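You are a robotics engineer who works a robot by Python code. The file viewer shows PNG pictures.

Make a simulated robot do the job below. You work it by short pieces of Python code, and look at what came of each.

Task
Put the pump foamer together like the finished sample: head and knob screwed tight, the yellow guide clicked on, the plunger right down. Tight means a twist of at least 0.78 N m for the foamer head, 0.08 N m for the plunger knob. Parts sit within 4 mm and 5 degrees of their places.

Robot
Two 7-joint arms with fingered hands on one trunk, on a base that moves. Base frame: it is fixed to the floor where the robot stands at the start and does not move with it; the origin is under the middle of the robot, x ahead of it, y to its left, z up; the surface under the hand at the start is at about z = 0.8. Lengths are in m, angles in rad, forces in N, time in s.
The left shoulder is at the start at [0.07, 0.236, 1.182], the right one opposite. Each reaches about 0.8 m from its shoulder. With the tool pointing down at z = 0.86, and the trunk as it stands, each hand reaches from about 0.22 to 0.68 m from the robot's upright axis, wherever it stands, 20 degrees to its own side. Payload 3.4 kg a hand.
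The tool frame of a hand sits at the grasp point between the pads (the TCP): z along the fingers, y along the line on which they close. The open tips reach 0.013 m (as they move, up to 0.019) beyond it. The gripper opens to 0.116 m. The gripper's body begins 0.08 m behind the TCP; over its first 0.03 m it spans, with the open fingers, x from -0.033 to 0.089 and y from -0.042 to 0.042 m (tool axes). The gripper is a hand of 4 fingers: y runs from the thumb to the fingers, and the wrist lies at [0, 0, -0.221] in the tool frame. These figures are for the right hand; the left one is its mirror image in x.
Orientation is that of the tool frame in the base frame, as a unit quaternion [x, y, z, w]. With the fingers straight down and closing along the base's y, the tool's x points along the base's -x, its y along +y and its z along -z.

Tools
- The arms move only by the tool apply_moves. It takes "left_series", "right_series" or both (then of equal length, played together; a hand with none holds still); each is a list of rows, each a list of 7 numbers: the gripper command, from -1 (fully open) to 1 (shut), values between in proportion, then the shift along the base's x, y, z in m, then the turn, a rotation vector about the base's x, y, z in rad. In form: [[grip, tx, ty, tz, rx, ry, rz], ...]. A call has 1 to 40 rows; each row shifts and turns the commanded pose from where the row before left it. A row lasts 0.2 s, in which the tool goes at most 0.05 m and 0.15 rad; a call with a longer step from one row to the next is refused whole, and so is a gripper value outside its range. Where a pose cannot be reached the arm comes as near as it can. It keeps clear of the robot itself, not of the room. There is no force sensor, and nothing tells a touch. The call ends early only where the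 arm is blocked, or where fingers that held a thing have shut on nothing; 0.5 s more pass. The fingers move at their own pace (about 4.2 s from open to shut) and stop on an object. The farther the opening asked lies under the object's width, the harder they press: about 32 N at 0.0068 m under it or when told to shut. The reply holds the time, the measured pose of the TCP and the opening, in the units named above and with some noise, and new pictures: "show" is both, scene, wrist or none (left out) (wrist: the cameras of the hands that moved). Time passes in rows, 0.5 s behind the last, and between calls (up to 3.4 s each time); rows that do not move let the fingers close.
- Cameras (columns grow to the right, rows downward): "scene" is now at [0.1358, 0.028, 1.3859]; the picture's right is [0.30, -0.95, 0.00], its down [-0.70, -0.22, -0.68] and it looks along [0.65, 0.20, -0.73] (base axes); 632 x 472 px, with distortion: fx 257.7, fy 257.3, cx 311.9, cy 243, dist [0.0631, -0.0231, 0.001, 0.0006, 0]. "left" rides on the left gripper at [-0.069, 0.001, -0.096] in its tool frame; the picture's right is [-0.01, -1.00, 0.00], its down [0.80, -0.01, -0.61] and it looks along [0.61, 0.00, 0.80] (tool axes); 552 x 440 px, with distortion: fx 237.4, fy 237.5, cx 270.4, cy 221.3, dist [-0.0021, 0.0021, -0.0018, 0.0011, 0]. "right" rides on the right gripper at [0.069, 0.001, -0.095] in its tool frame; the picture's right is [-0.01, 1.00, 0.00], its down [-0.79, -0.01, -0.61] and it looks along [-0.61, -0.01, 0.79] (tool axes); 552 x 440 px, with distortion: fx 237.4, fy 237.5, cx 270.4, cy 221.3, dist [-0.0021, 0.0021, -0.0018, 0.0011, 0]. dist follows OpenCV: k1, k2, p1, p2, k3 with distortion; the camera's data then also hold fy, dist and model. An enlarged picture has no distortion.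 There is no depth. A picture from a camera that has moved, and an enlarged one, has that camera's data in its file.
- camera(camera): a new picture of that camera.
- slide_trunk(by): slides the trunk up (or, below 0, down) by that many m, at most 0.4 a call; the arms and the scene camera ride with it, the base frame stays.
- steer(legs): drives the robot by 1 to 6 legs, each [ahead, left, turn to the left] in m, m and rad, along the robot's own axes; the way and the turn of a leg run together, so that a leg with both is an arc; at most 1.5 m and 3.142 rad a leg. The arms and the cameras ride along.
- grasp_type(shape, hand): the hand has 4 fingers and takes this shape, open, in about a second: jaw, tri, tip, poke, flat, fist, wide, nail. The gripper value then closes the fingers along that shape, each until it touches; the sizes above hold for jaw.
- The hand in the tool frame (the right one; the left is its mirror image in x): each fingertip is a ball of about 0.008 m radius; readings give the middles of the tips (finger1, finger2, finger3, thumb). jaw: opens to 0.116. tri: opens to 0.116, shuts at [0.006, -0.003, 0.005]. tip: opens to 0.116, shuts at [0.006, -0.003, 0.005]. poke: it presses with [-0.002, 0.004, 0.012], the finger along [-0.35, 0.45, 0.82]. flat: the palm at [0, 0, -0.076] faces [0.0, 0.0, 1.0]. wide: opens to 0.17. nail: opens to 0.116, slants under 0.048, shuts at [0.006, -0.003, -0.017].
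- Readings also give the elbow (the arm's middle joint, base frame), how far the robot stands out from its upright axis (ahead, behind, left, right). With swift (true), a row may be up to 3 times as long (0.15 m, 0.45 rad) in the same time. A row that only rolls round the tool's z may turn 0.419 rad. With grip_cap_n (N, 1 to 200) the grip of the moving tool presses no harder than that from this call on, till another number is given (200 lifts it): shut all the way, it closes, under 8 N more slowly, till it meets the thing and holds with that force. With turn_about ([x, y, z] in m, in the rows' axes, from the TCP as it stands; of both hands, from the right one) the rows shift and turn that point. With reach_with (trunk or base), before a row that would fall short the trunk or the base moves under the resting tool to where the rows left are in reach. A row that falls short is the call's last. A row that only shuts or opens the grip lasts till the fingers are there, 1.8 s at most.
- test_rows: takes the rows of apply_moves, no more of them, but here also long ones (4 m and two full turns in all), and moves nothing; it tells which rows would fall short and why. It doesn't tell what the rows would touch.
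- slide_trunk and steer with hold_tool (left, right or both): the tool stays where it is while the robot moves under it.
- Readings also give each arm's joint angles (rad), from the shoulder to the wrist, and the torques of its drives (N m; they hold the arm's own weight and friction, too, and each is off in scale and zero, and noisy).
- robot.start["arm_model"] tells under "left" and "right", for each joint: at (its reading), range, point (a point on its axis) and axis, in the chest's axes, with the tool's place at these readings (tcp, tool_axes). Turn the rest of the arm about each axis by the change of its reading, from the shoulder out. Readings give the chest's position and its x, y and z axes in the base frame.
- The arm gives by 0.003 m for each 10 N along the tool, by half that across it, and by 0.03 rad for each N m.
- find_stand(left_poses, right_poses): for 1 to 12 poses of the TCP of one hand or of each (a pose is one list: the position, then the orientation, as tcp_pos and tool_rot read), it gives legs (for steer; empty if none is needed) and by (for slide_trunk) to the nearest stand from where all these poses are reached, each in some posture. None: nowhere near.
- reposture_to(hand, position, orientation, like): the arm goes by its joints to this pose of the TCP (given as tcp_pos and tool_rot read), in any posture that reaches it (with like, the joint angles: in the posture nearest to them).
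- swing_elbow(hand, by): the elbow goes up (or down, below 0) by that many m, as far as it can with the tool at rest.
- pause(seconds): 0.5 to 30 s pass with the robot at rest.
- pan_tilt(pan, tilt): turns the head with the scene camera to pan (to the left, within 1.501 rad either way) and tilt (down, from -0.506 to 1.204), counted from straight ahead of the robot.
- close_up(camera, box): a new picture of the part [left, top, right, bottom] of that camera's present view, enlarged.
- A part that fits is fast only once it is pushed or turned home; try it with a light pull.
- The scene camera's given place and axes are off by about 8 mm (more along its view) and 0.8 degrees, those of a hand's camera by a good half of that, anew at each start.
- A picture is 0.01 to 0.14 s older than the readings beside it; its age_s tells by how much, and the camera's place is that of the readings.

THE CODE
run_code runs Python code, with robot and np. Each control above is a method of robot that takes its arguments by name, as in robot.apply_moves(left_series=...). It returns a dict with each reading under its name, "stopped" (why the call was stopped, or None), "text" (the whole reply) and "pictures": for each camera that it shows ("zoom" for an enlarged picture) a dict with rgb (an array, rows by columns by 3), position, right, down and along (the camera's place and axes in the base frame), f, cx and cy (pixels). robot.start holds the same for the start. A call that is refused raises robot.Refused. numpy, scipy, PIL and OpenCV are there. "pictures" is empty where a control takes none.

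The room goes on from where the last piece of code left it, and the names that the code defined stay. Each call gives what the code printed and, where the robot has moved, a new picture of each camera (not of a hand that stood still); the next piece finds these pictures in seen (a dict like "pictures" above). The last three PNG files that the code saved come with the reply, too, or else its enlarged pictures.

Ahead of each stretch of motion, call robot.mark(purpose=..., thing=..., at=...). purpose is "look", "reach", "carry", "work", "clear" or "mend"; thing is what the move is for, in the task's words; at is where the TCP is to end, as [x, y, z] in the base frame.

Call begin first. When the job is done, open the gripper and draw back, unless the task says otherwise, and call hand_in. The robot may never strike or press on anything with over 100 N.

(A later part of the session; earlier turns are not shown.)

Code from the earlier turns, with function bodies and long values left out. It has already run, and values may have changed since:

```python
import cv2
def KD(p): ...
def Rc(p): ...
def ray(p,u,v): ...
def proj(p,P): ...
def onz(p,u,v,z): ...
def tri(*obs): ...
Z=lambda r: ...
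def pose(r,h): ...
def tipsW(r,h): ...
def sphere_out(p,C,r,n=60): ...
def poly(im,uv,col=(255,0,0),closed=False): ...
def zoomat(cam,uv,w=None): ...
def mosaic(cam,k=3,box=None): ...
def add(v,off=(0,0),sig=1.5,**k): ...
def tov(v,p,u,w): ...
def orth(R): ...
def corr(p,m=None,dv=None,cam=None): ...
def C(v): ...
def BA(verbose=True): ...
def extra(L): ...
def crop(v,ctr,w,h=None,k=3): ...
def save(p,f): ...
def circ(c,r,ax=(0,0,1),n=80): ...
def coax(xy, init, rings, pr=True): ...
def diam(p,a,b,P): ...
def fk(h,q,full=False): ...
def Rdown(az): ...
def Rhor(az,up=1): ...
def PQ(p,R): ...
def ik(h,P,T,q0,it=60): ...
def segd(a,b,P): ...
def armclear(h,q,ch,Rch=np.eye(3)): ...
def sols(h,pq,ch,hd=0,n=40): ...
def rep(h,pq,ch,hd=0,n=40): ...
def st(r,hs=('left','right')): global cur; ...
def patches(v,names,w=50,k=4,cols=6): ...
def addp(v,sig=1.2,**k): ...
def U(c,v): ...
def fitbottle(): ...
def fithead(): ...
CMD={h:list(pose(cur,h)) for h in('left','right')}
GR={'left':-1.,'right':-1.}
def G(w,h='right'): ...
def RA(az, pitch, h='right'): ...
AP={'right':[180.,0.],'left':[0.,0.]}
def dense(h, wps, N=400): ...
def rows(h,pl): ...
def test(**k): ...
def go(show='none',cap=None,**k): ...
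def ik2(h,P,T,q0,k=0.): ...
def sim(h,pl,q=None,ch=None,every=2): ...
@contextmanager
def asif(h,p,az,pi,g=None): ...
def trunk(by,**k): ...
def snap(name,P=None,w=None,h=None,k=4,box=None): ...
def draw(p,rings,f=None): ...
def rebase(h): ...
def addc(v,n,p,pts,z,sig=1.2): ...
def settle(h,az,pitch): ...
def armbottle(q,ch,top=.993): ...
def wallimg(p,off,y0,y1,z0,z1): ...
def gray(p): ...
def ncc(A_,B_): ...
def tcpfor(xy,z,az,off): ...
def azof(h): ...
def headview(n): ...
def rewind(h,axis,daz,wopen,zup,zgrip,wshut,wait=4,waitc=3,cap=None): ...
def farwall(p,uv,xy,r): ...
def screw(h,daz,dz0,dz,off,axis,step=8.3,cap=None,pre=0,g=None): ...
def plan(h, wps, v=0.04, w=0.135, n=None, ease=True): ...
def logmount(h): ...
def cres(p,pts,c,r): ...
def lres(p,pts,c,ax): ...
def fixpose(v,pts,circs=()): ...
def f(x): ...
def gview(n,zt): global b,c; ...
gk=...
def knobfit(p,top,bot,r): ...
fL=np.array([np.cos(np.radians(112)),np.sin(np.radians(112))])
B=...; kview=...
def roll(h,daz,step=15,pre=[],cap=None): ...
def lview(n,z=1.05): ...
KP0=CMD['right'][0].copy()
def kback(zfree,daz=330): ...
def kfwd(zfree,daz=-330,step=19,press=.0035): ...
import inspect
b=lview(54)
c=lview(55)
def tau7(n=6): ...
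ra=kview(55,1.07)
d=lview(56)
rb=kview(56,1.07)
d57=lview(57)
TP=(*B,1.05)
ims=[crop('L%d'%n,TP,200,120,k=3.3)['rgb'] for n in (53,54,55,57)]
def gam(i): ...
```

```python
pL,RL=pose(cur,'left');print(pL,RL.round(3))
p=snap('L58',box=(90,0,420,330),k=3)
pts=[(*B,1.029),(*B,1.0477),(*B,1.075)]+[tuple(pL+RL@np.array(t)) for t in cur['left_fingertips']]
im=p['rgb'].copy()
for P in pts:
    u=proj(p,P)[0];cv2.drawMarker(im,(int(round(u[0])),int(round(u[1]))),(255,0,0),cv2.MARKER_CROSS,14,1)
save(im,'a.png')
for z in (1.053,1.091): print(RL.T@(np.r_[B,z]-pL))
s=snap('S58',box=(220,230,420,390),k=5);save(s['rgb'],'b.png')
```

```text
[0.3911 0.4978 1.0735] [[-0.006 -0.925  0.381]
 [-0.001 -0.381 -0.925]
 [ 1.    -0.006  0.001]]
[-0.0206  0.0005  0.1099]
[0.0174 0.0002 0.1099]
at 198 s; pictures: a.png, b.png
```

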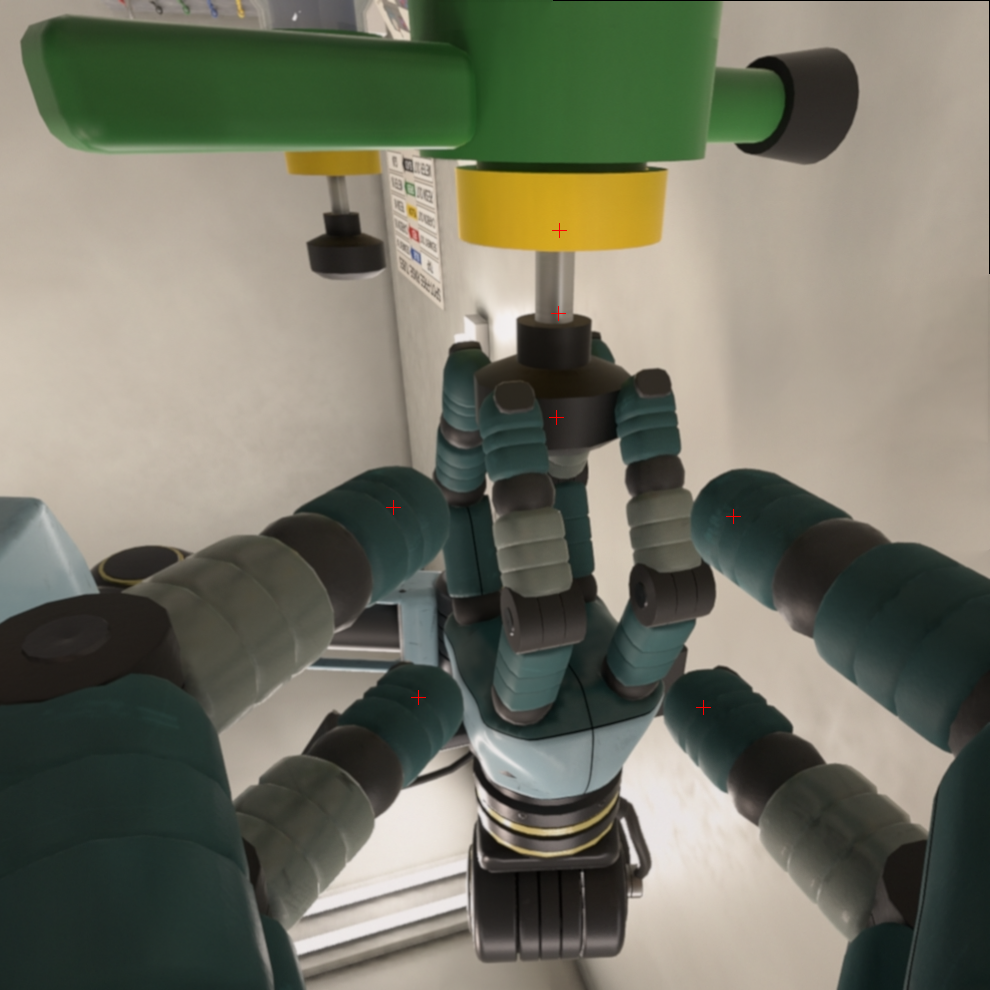

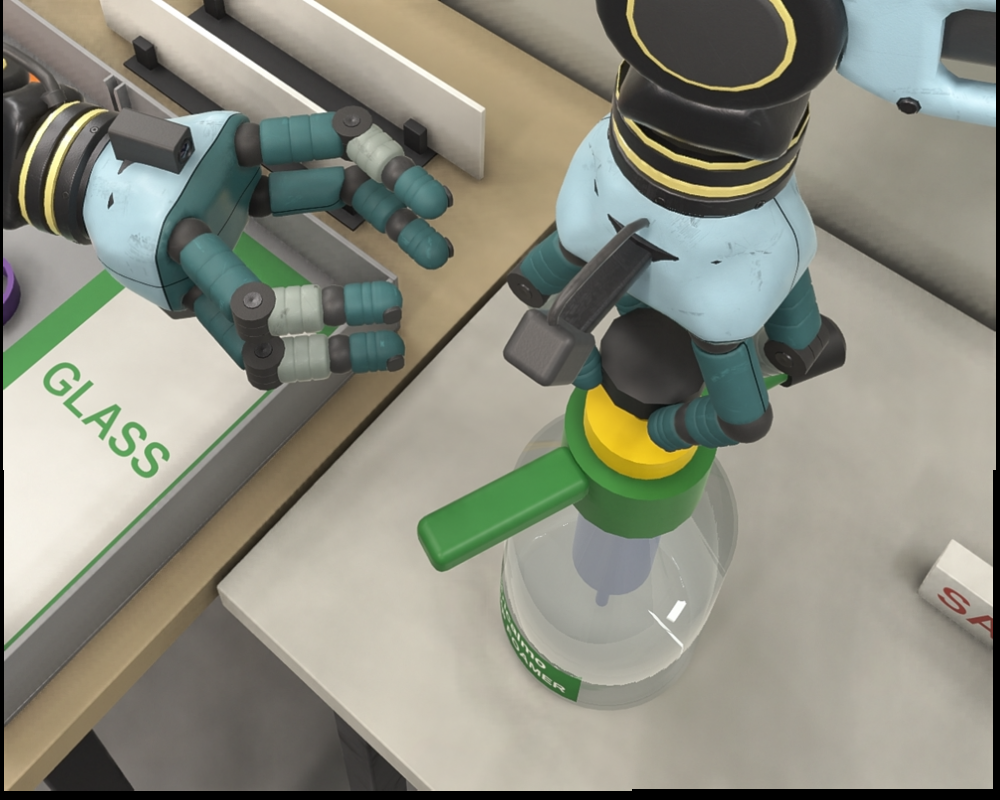

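```python
azk=AP['right'][0]
plR=plan('right',[(KP0[0],KP0[1]+.0005,1.139,azk,0,gk)],n=6)
plL=plan('left',[(.4296,.4004,1.072,112,-90,G(.026,'left'))],n=7)
hold=[(CMD['left'][0],CMD['left'][1],GR['left'],AP['left'])]*3
plL=hold+plL;plR=plR+[plR[-1]]*(len(plL)-len(plR))
for a_,b_ in zip(plL,plR): print(np.linalg.norm(a_[0][:2]-B).round(3),b_[0][2].round(3))
sim('right',plR);sim('left',plL);test(left=plL,right=plR)
print([j['range'] for j in robot.start['arm_model']['right']['joints']] if 'joints' in robot.start['arm_model']['right'] else robot.start['arm_model']['right'].keys())
```

```text
0.11 1.074
0.11 1.089
0.11 1.103
0.101 1.117
0.084 1.132
0.066 1.139
0.049 1.139
0.031 1.139
0.014 1.139
0.005 1.139
1 [0.432 0.397 1.089] [182.   0.   0.] [ 1.66  0.18 -1.73  1.64  1.65 -1.42  0.28] elb [0.5  0.1  1.35] clr 0.199 
3 [0.432 0.397 1.117] [182.   0.   0.] [ 1.7   0.19 -1.69  1.64  1.69 -1.47  0.27] elb [0.5  0.1  1.37] clr 0.207 
5 [0.432 0.397 1.139] [182.   0.   0.] [ 1.73  0.19 -1.66  1.64  1.73 -1.5   0.27] elb [0.5  0.1  1.38] clr 0.213 
7 [0.432 0.397 1.139] [182.   0.   0.] [ 1.73  0.19 -1.66  1.64  1.73 -1.5   0.27] elb [0.5  0.1  1.38] clr 0.213 
9 [0.432 0.397 1.139] [182.   0.   0.] [ 1.73  0.19 -1.66  1.64  1.73 -1.5   0.27] elb [0.5  0.1  1.38] clr 0.213 
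1 [0.391 0.498 1.072] [112. -90.   0.] [ 0.82  1.08 -1.42  1.5  -0.11  1.2  -0.57] elb [0.05 0.69 1.23] clr 0.339 
3 [0.395 0.49  1.072] [112. -90.   0.] [ 0.82  1.07 -1.42  1.52 -0.11  1.17 -0.57] elb [0.05 0.69 1.23] clr 0.330 
5 [0.407 0.457 1.072] [112. -90.   0.] [ 0.82  1.02 -1.42  1.57 -0.12  1.08 -0.56] elb [0.06 0.68 1.22] clr 0.296 
7 [0.42  0.425 1.072] [112. -90.   0.] [ 0.82  0.97 -1.43  1.61 -0.13  0.98 -0.56] elb [0.07 0.68 1.22] clr 0.262 
9 [0.43  0.4   1.072] [112. -90.   0.] [ 0.82  0.92 -1.44  1.63 -0.14  0.91 -0.55] elb [0.08 0.68 1.21] clr 0.237 
test: every row is in reach
dict_keys(['at', 'range', 'point', 'axis', 'slides', 'tcp', 'tool_axes'])
at 198 s; pictures: scene
```

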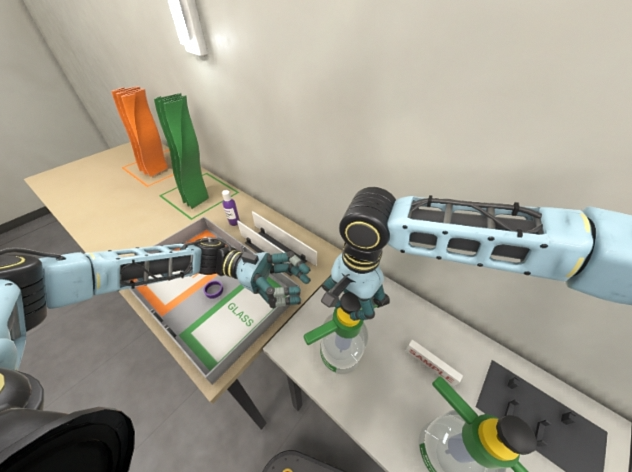

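```python
robot.mark(purpose='work',thing='plunger',at=[float(KP0[0]),float(KP0[1]),1.139])
r=go(right=plR[:6])
p=snap('L59',box=(90,0,420,330),k=3);save(p['rgb'],'a.png')
```

```text
t 199.9 stopped: None base [0.0768, 0.1873, 0.432] chest [0.0792, 0.1935, 1.3347]
right [0.4338 0.3956 1.1379] x [-0.999 -0.042  0.   ] z [ 0.    -0.008 -1.   ] w 0.028 elb [0.4948, 0.0976, 1.3794]
    q [1.738, 0.194, -1.66, 1.656, 1.73, -1.506, 0.271] tau [12.71, 0.69, 5.52, -0.88, 0.02, -0.1, 0.14] clr 0.214
    err mm [ 1.8 -1.5 -1.1] mrad [-8. -0.  7.]
at 200 s; pictures: scene, right, a.png
```

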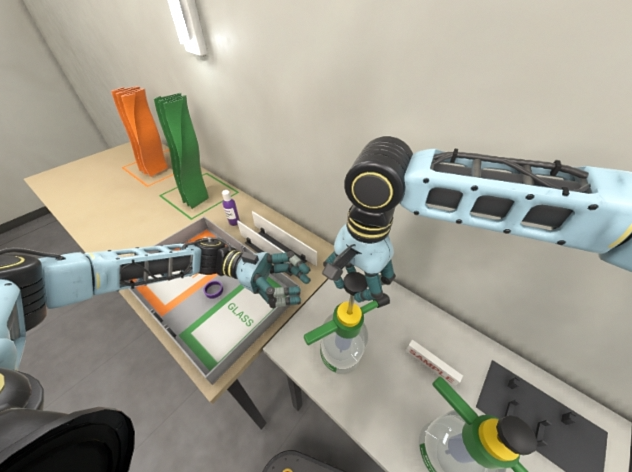

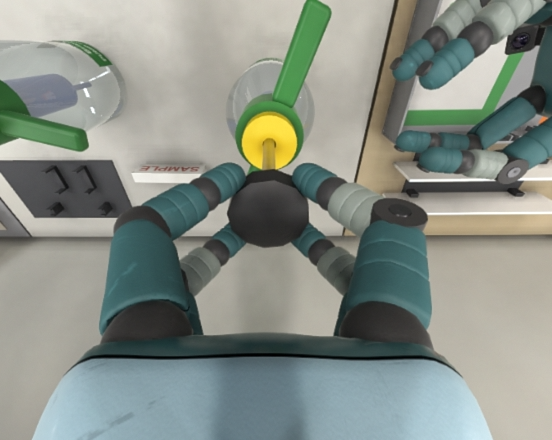

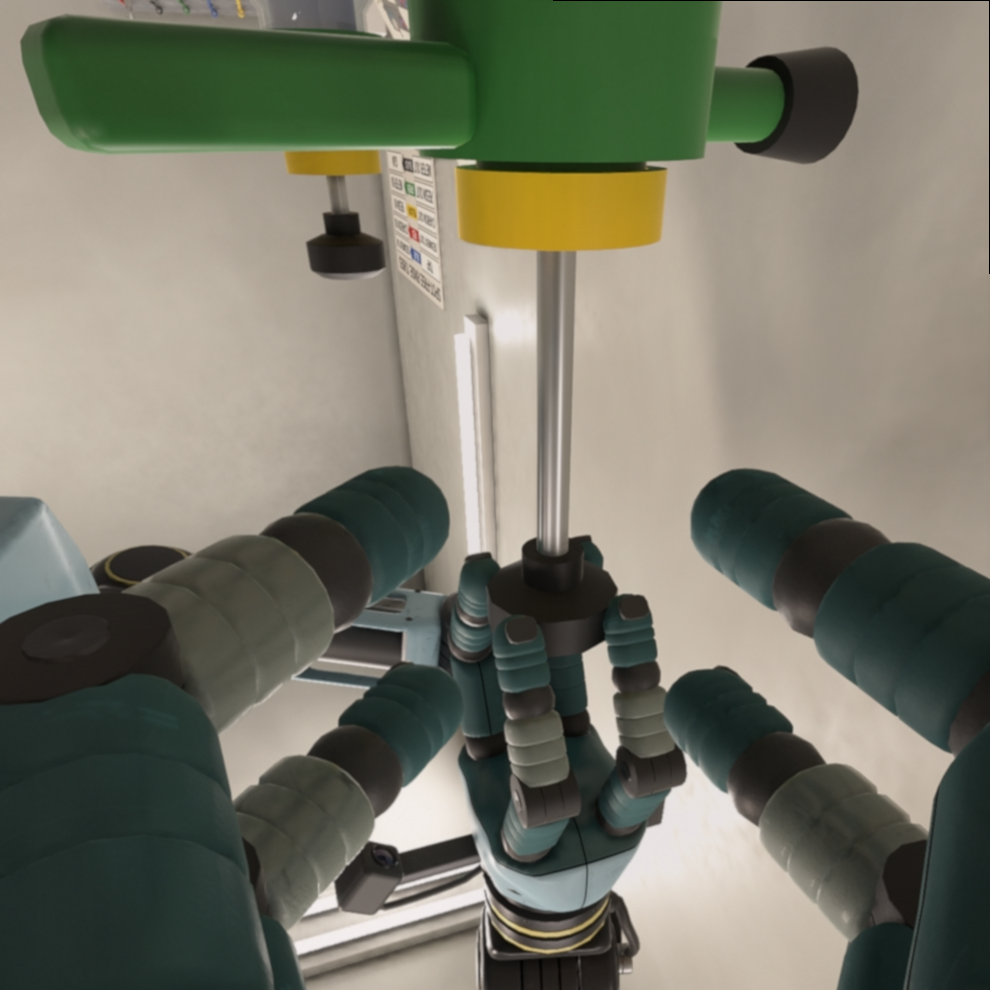

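```python
robot.mark(purpose='reach',thing='plunger rod',at=[.4296,.4004,1.072])
r=go(left=plan('left',[(.4300,.4000,1.072,112,-90,G(.024,'left'))],n=5))
pL,RL=pose(cur,'left')
p=snap('L60',box=(170,60,390,300),k=3)
s=snap('S60',(*B,1.075),90,k=6)
q=snap('R60',box=(200,90,360,210),k=6)
def mk(p,pts):
    im=p['rgb'].copy()
    for P in pts:
        u=proj(p,P)[0];cv2.drawMarker(im,(int(round(u[0])),int(round(u[1]))),(255,0,0),cv2.MARKER_CROSS,14,1)
    return im
pts=[(*B,1.029),(*B,1.055),(*B,1.093)]+[tuple(pL+RL@np.array(t)) for t in cur['left_fingertips']]
save(mk(p,pts),'a.png');save(mk(s,pts),'b.png');save(mk(q,pts),'c.png')
for z in (1.055,1.093): print(RL.T@(np.r_[B,z]-pL))
print(cur['left_fingertips'])
```

```text
t 201.3 stopped: None base [0.0768, 0.1873, 0.432] chest [0.0794, 0.1924, 1.3339]
left [0.4302 0.3995 1.0724] x [-0.005  0.     1.   ] z [ 0.376 -0.927  0.002] w 0.0235 elb [0.0813, 0.6742, 1.207]
    q [0.805, 0.929, -1.412, 1.649, -0.155, 0.902, -0.546] tau [7.46, 3.07, 4.7, 3.05, 0.69, 0.31, 0.12] clr 0.235
    err mm [ 0.2 -0.5  0.4] mrad [-0. -5.  1.]
[-0.0174 -0.0009  0.0041]
[ 0.0206 -0.001   0.0041]
[[-0.0198, 0.02, 0.0045], [0.0185, 0.0197, 0.0049], [0.0195, -0.0196, 0.0043], [-0.0185, -0.0199, 0.0051]]
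at 201 s; pictures: scene, left, a.png, b.png, c.png
```

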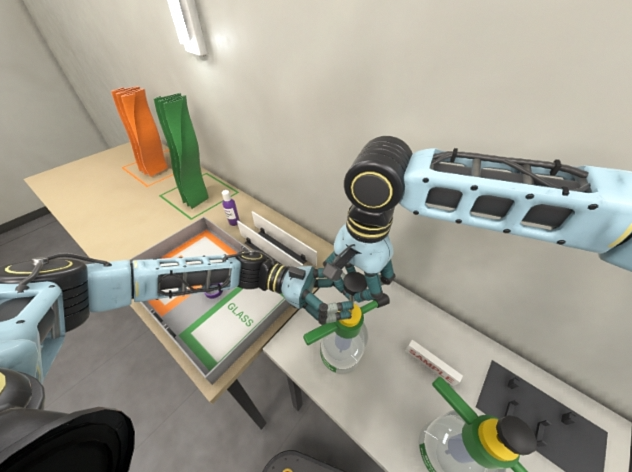

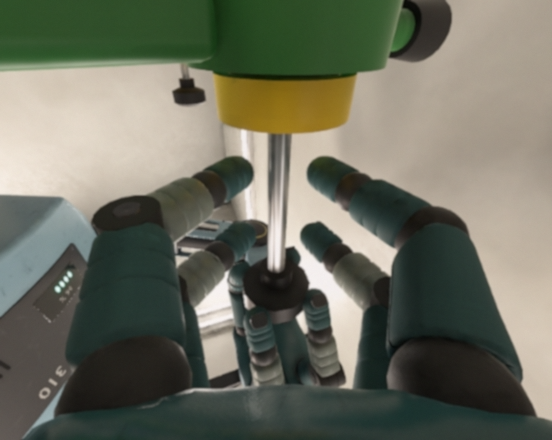

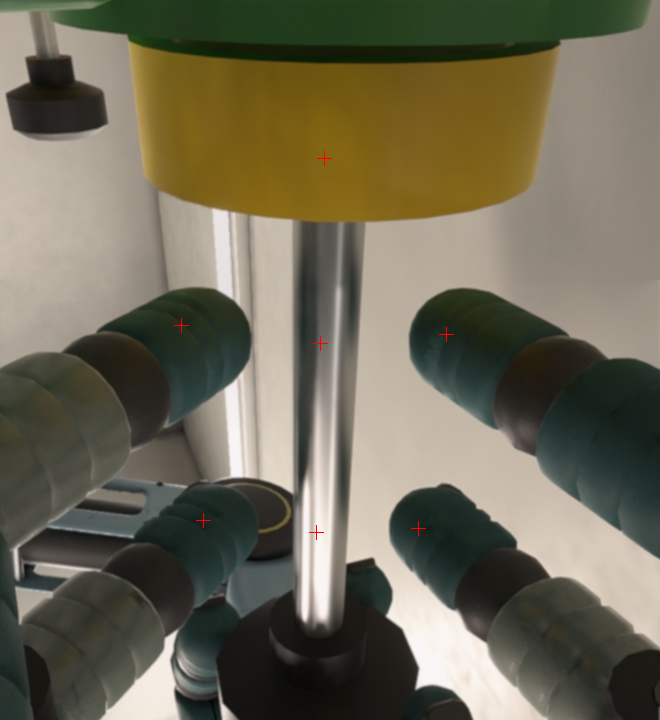

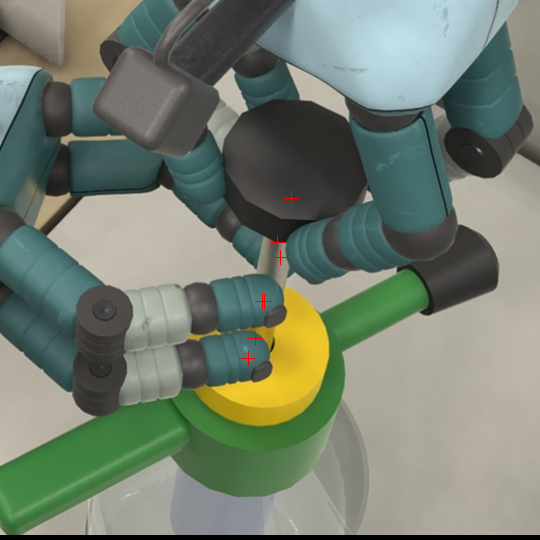

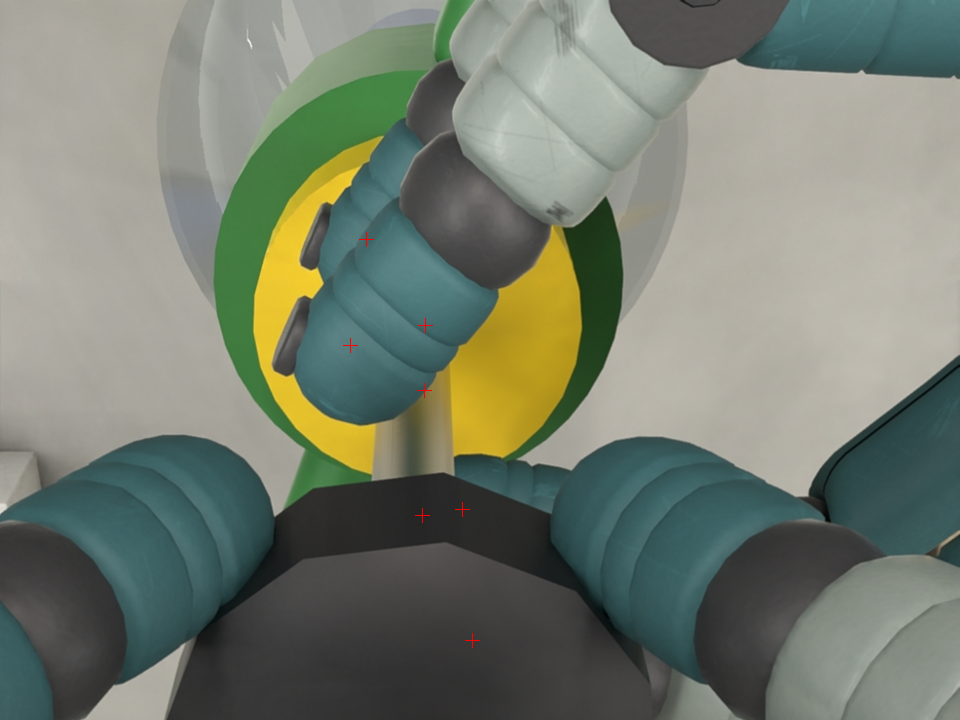

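```python
P=CMD['left'][0]-np.r_[fL,0]*.0015+np.array([-.925,-.381,0])*.0005
r=go(left=[(P,CMD['left'][1],1.0,AP['left'])]*5,cap=40)
print(r['left_fingertips'],r['right_tcp_pos'],r['right_joint torques'])
p=snap('L61',box=(170,60,390,300),k=3);q=snap('R61',box=(200,90,360,260),k=5)
save(p['rgb'],'a.png');save(q['rgb'],'b.png')
```

```text
t 202.9 stopped: None base [0.0768, 0.1873, 0.432] chest [0.0795, 0.1924, 1.3339]
left [0.4303 0.3982 1.0738] x [-0.006  0.001  1.   ] z [ 0.379 -0.925  0.003] w 0.0073 elb [0.0813, 0.6742, 1.207]
    q [0.805, 0.929, -1.412, 1.653, -0.155, 0.899, -0.546] tau [6.4, 3.45, 4.43, 2.93, 0.66, 0.53, 0.08] clr 0.235
    err mm [ 0.2 -0.2  1.8] mrad [-1. -6.  5.]
[[-0.0194, 0.0102, 0.0035], [0.0186, 0.0094, 0.0037], [0.019, -0.0083, 0.0045], [-0.0194, -0.0093, 0.0034]] [0.4334, 0.3957, 1.138] [12.25, 1.56, 5.06, -1.33, -0.19, -0.27, 0.12]
at 203 s; pictures: scene, left, a.png, b.png
```

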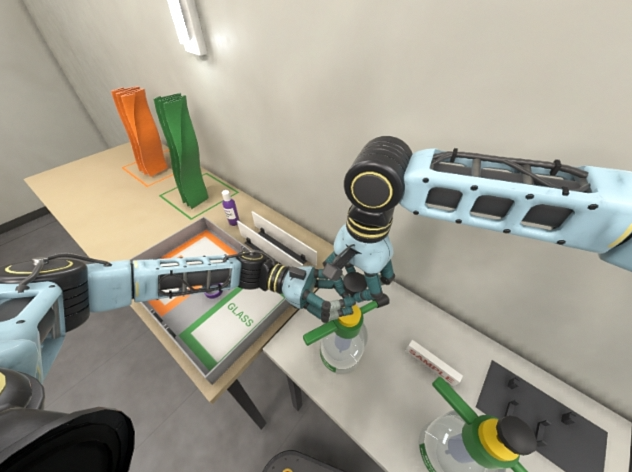

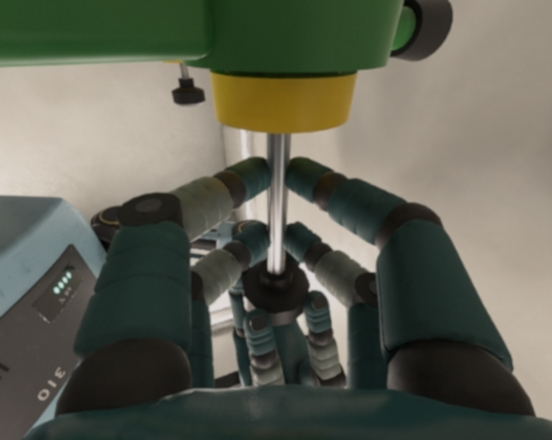

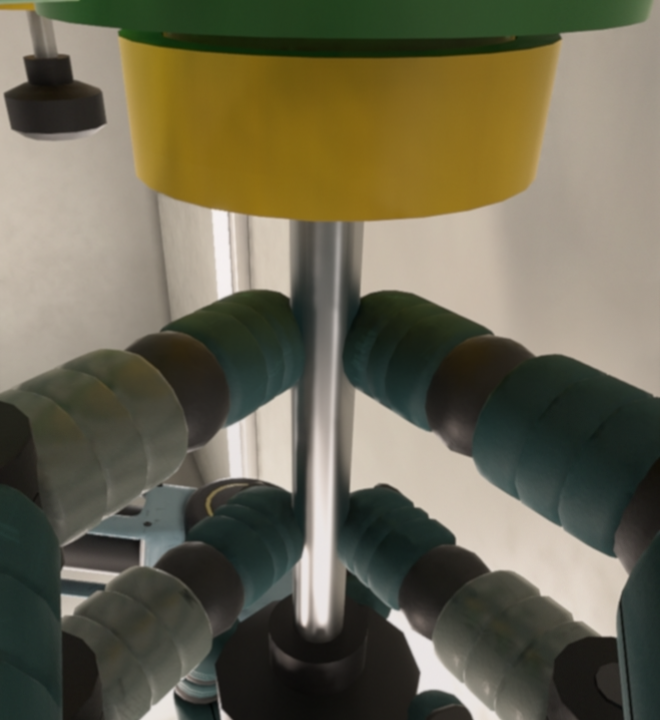

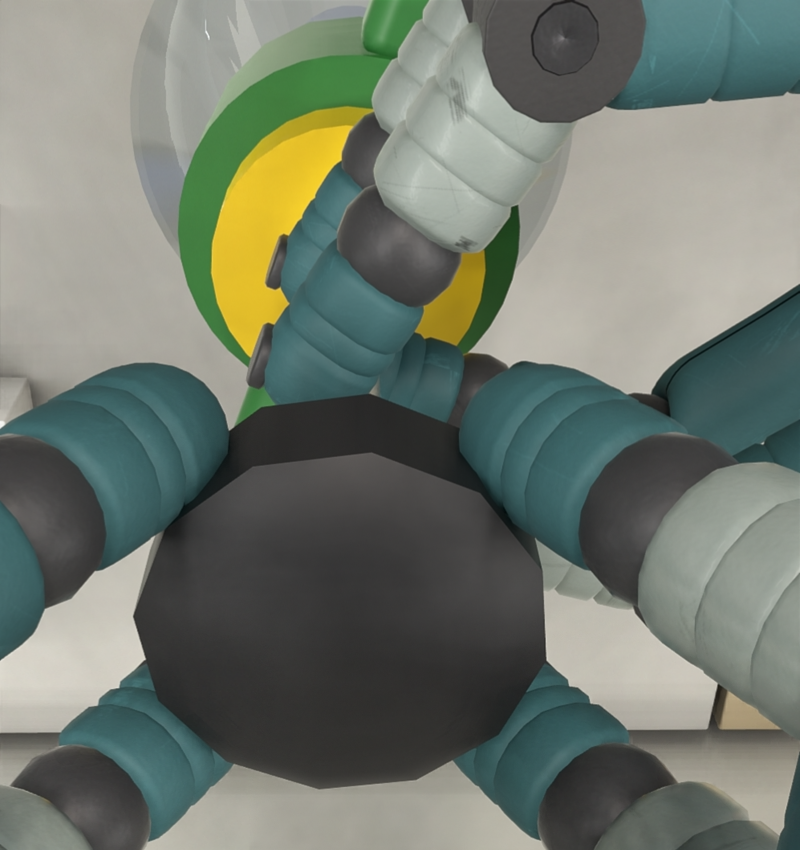

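```python
robot.mark(purpose='work',thing='plunger knob',at=[float(x) for x in CMD['right'][0]])
LOG=[]
for i in range(3):
    r=roll('right',-14,step=5)
    t7=r['right_joint torques'][6];LOG.append((azof('right'),t7,r['left_joint torques'],r['left_width'],r['left_fingertips']))
    print('   left',r['left_width'],r['left_fingertips'],r['left_joint torques'])
    if t7>.30 or r['stopped'] or r['left_width']<.004: break
p=snap('L62',box=(170,60,390,300),k=3);q=snap('R62',box=(200,90,360,260),k=5)
save(p['rgb'],'a.png');save(q['rgb'],'b.png')
```

```text
t 204.1 stopped: None base [0.0768, 0.1873, 0.432] chest [0.0794, 0.1923, 1.3339]
right [0.4337 0.3956 1.1381] x [-0.98   0.197 -0.002] z [ 0.002 -0.002 -1.   ] w 0.028 elb [0.4935, 0.0974, 1.3781]
    q [1.742, 0.195, -1.662, 1.66, 1.73, -1.501, 0.515] tau [12.2, 1.6, 5.4, -1.79, -0.22, -0.37, 0.32] clr 0.214
    err mm [ 1.7 -1.5 -0.9] mrad [-2. -2. 11.]
    az 168.6 (asked 168.0) [[0.0185, 0.0199, 0.0038], [-0.0191, 0.0188, 0.0042], [-0.0193, -0.0192, 0.004], [0.02, -0.0193, 0.0046]]
   left 0.0072 [[-0.0194, 0.0102, 0.0035], [0.0186, 0.0094, 0.0037], [0.019, -0.0083, 0.0045], [-0.0194, -0.0093, 0.0034]] [6.85, 3.92, 4.16, 2.56, 0.59, 0.36, 0.08]
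at 204 s; pictures: scene, right, a.png, b.png
```

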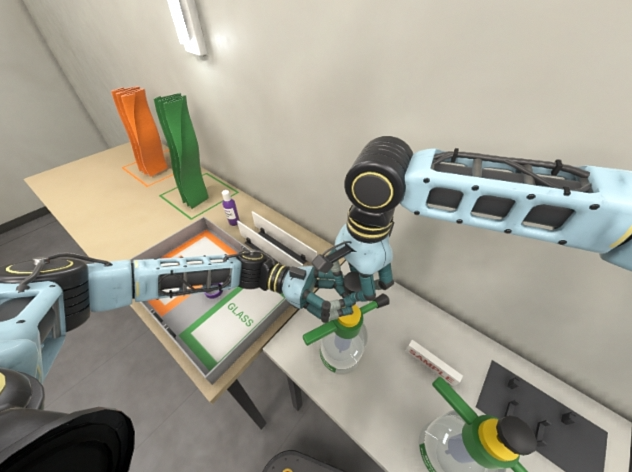

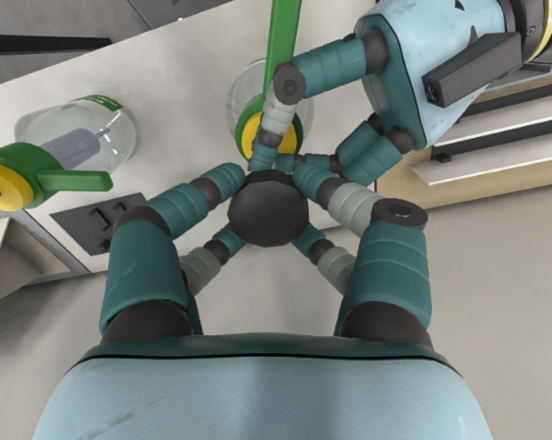

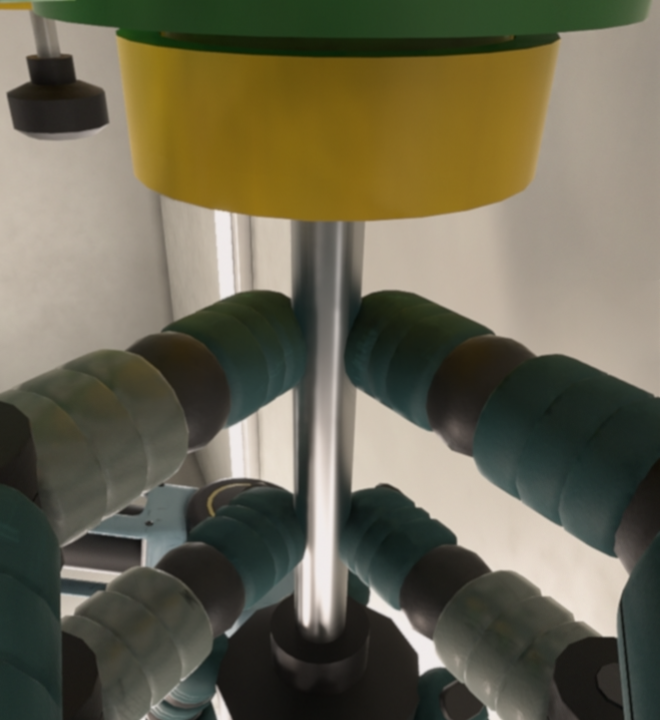

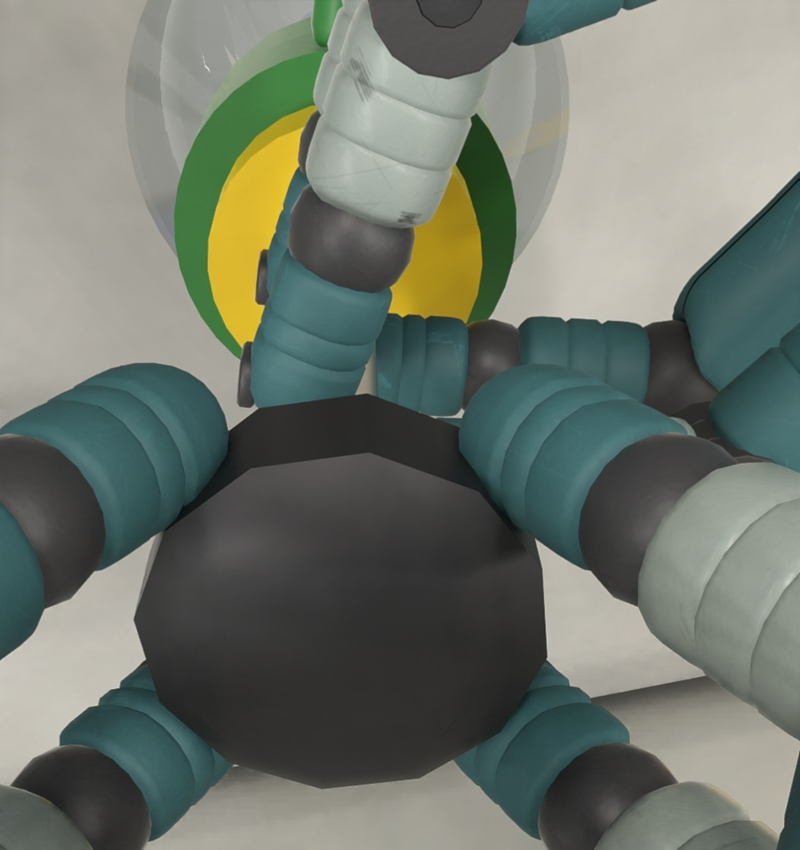

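```python
for i in range(2):
    r=robot.pause(seconds=.5);print(r['time_s'],r['right_joint torques'],r['right_joint angles'][6],r['left_joint torques'])
cur=r
```

```text
204.6 [12.66, 1.35, 5.28, -1.36, -0.16, -0.32, 0.29] 0.513 [6.68, 4.34, 4.41, 2.43, 0.63, 0.33, 0.1]
205.1 [12.54, 1.24, 5.1, -1.43, -0.16, -0.33, 0.27] 0.513 [6.75, 4.3, 4.45, 2.33, 0.63, 0.28, 0.14]
at 205 s; pictures: scene
```

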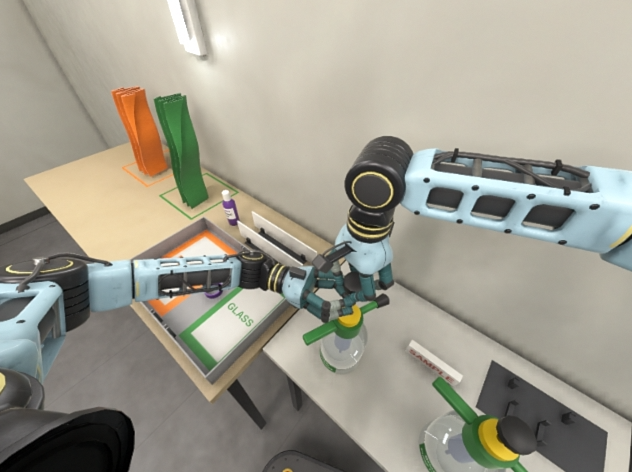

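```python
r=roll('right',-10,step=5)
print('   left',r['left_width'],r['left_fingertips'],r['left_joint torques'])
p=snap('L63',box=(170,60,390,300),k=3);q=snap('R63',box=(200,90,360,260),k=5)
save(p['rgb'],'a.png');save(q['rgb'],'b.png')
```

```text
t 206.1 stopped: None base [0.0768, 0.1873, 0.432] chest [0.0794, 0.1923, 1.3342]
right [0.4337 0.396  1.138 ] x [-0.931  0.366  0.001] z [-0.003 -0.006 -1.   ] w 0.028 elb [0.4952, 0.0975, 1.3841]
    q [1.761, 0.19, -1.684, 1.653, 1.754, -1.482, 0.681] tau [12.21, 1.69, 5.13, -1.13, -0.06, -0.39, 0.29] clr 0.217
    err mm [ 1.7 -1.1 -1. ] mrad [-6.  3. 10.]
    az 158.5 (asked 158.0) [[0.0185, 0.0199, 0.0038], [-0.0191, 0.0188, 0.0042], [-0.0193, -0.0192, 0.004], [0.02, -0.0193, 0.0046]]
   left 0.0072 [[-0.0192, 0.0103, 0.0026], [0.0186, 0.0096, 0.004], [0.0186, -0.0101, 0.0034], [-0.0194, -0.0093, 0.0034]] [6.93, 4.83, 4.58, 2.53, 0.71, 0.23, 0.07]
at 206 s; pictures: scene, right, left, a.png, b.png
```

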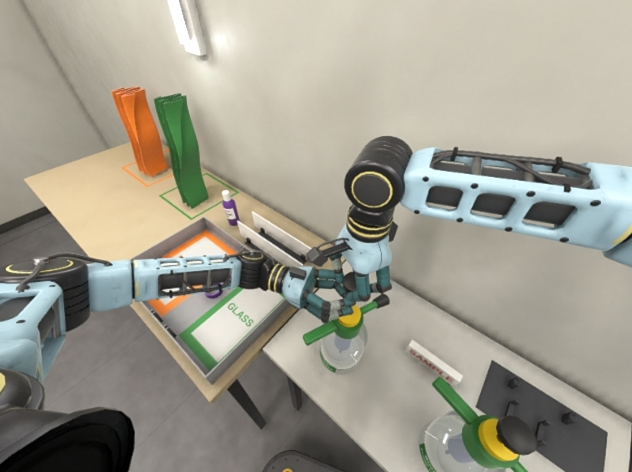

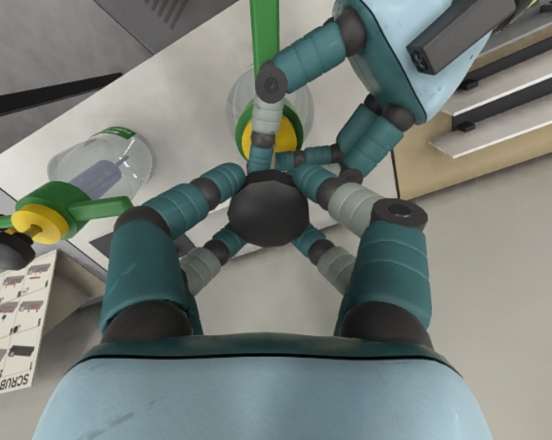

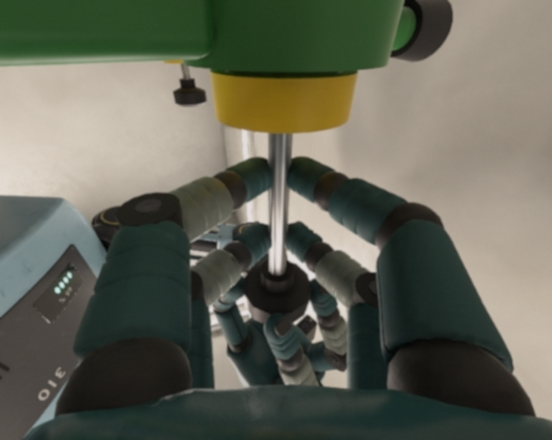

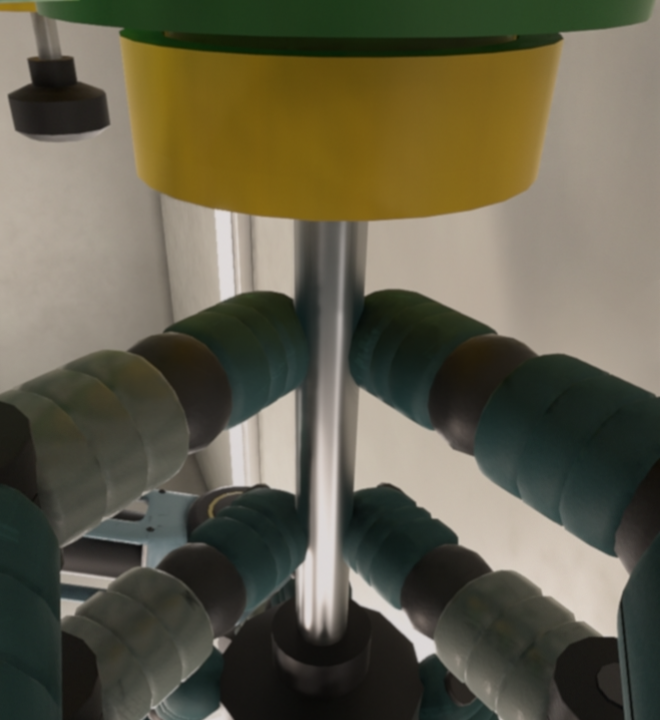

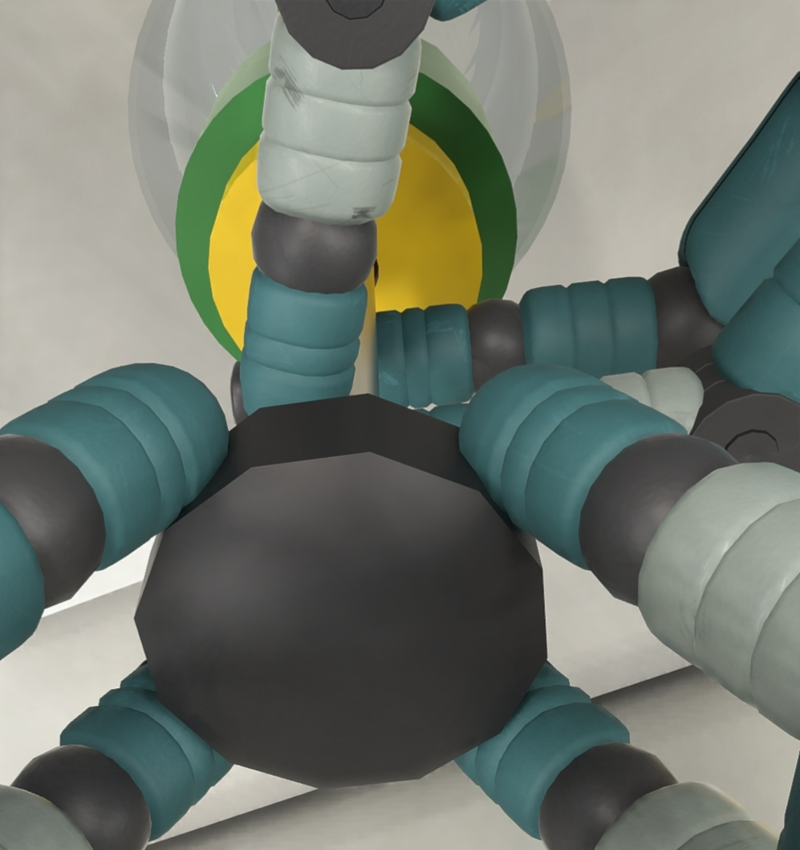

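```python
for i in range(2):
    r=robot.pause(seconds=.5);print(r['time_s'],r['right_joint torques'],r['right_joint angles'][6],r['left_joint torques'])
cur=r
```

```text
206.6 [12.28, 1.15, 5.1, -1.43, -0.07, -0.47, 0.23] 0.681 [6.79, 4.4, 4.49, 2.31, 0.71, 0.22, 0.09]
207.1 [12.63, 1.21, 5.05, -1.43, -0.03, -0.44, 0.25] 0.681 [7.03, 4.18, 4.67, 2.25, 0.73, 0.17, 0.07]
at 207 s; pictures: scene
```

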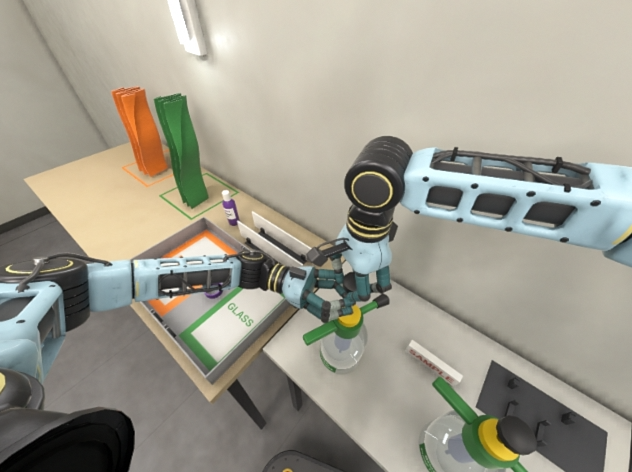

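```python
k0=snap('L64',box=(240,240,320,305),k=6)
for i in range(2):
    r=roll('right',-25,step=9)
    t7=r['right_joint torques'][6]
    print('   left',r['left_width'],r['left_fingertips'],r['left_joint torques'])
    if t7>.345 or r['stopped'] or r['left_width']<.005: break
k1=snap('L65',box=(240,240,320,305),k=6)
p=snap('L66',box=(170,60,390,300),k=3)
save(np.hstack([gam(k0['rgb']),gam(k1['rgb'])]),'a.png');save(p['rgb'],'b.png')
```

```text
t 208.3 stopped: None base [0.0768, 0.1873, 0.432] chest [0.079, 0.1926, 1.3342]
right [0.4315 0.397  1.1387] x [-0.688  0.726 -0.003] z [ 0.    -0.004 -1.   ] w 0.0273 elb [0.4946, 0.0996, 1.3846]
    q [1.77, 0.188, -1.691, 1.653, 1.759, -1.478, 1.119] tau [12.2, 0.96, 5.27, -0.4, 0.65, -0.26, 0.34] clr 0.218
    err mm [-0.5 -0.1 -0.3] mrad [-4. -0.  8.]
    az 133.5 (asked 133.0) [[0.0185, 0.0199, 0.0038], [-0.0185, 0.02, 0.0046], [-0.0196, -0.0195, 0.004], [0.02, -0.0193, 0.0046]]
   left 0.0073 [[-0.0198, 0.0073, 0.0009], [0.0186, 0.007, 0.0023], [0.0183, -0.0105, 0.0061], [-0.018, -0.0113, 0.0055]] [8.21, 4.84, 5.69, 1.63, 1.05, -0.58, 0.06]
t 209.5 stopped: None base [0.0768, 0.1873, 0.432] chest [0.0792, 0.1922, 1.334]
right [0.4309 0.3979 1.141 ] x [-0.318  0.948  0.014] z [-0.012  0.011 -1.   ] w 0.0273 elb [0.4956, 0.0976, 1.392]
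    q [1.791, 0.19, -1.707, 1.656, 1.785, -1.445, 1.552] tau [11.55, 4.75, 1.29, -1.94, -0.74, -3.02, 0.19] clr 0.221
    err mm [-1.1  0.8  2. ] mrad [11. 12. 10.]
    az 108.5 (asked 108.0) [[0.019, 0.0197, 0.0028], [-0.0188, 0.0188, 0.0041], [-0.0196, -0.0195, 0.004], [0.0201, -0.0206, 0.0027]]
   left 0.0035 [[-0.0192, 0.0083, 0.0034], [0.0192, 0.0055, 0.0028], [0.0193, -0.0022, 0.0018], [-0.0182, -0.002, 0.0001]] [6.6, 8.79, 4.6, 0.39, 0.6, 0.6, 0.02]
at 210 s; pictures: scene, right, left, a.png, b.png
```

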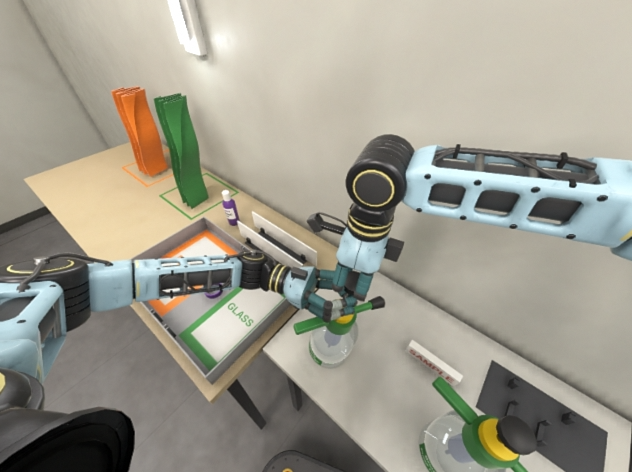

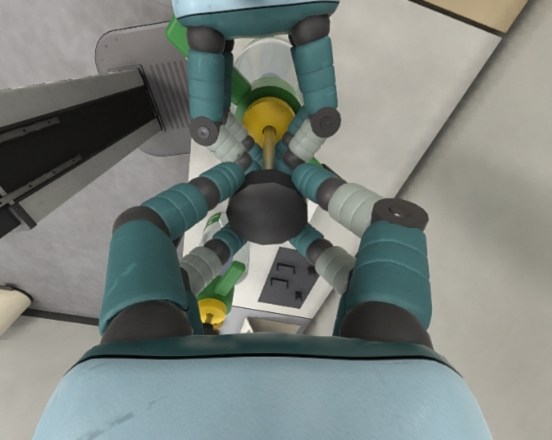

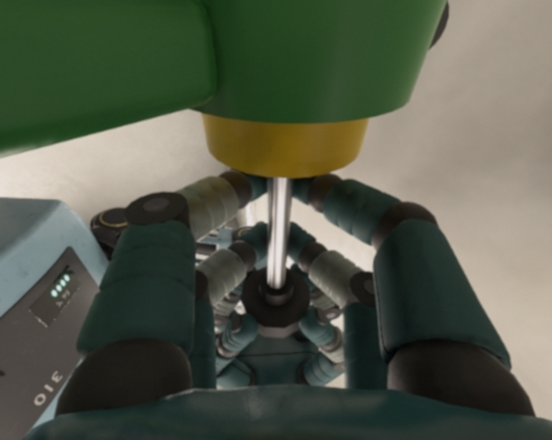

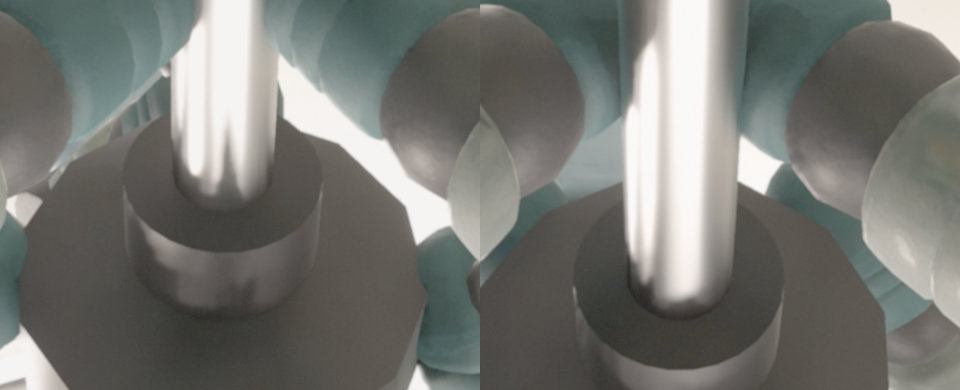

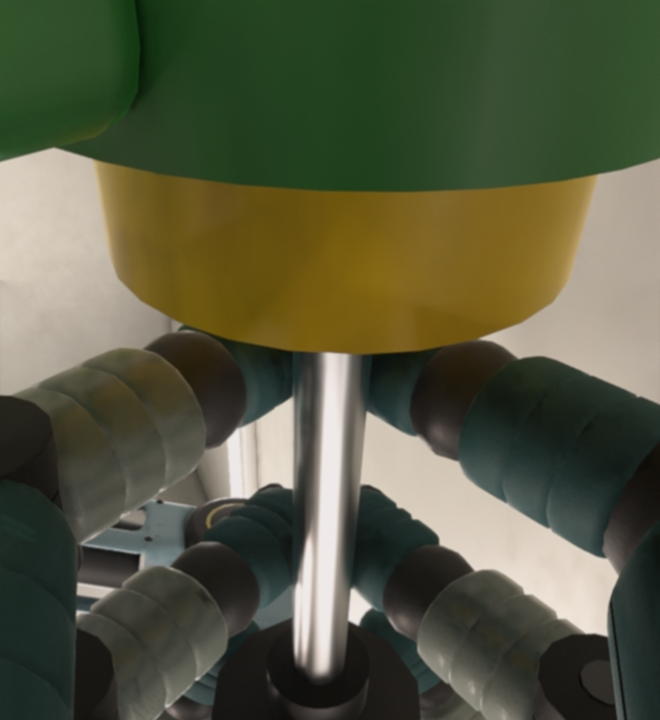

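```python
s=snap('S67',box=(260,240,420,390),k=6)
q=snap('R67',box=(150,0,390,260),k=4)
l=snap('L67',box=(60,0,500,360),k=2)
save(s['rgb'],'a.png');save(q['rgb'],'b.png');save(l['rgb'],'c.png')
```

```text
at 210 s; pictures: a.png, b.png, c.png
```

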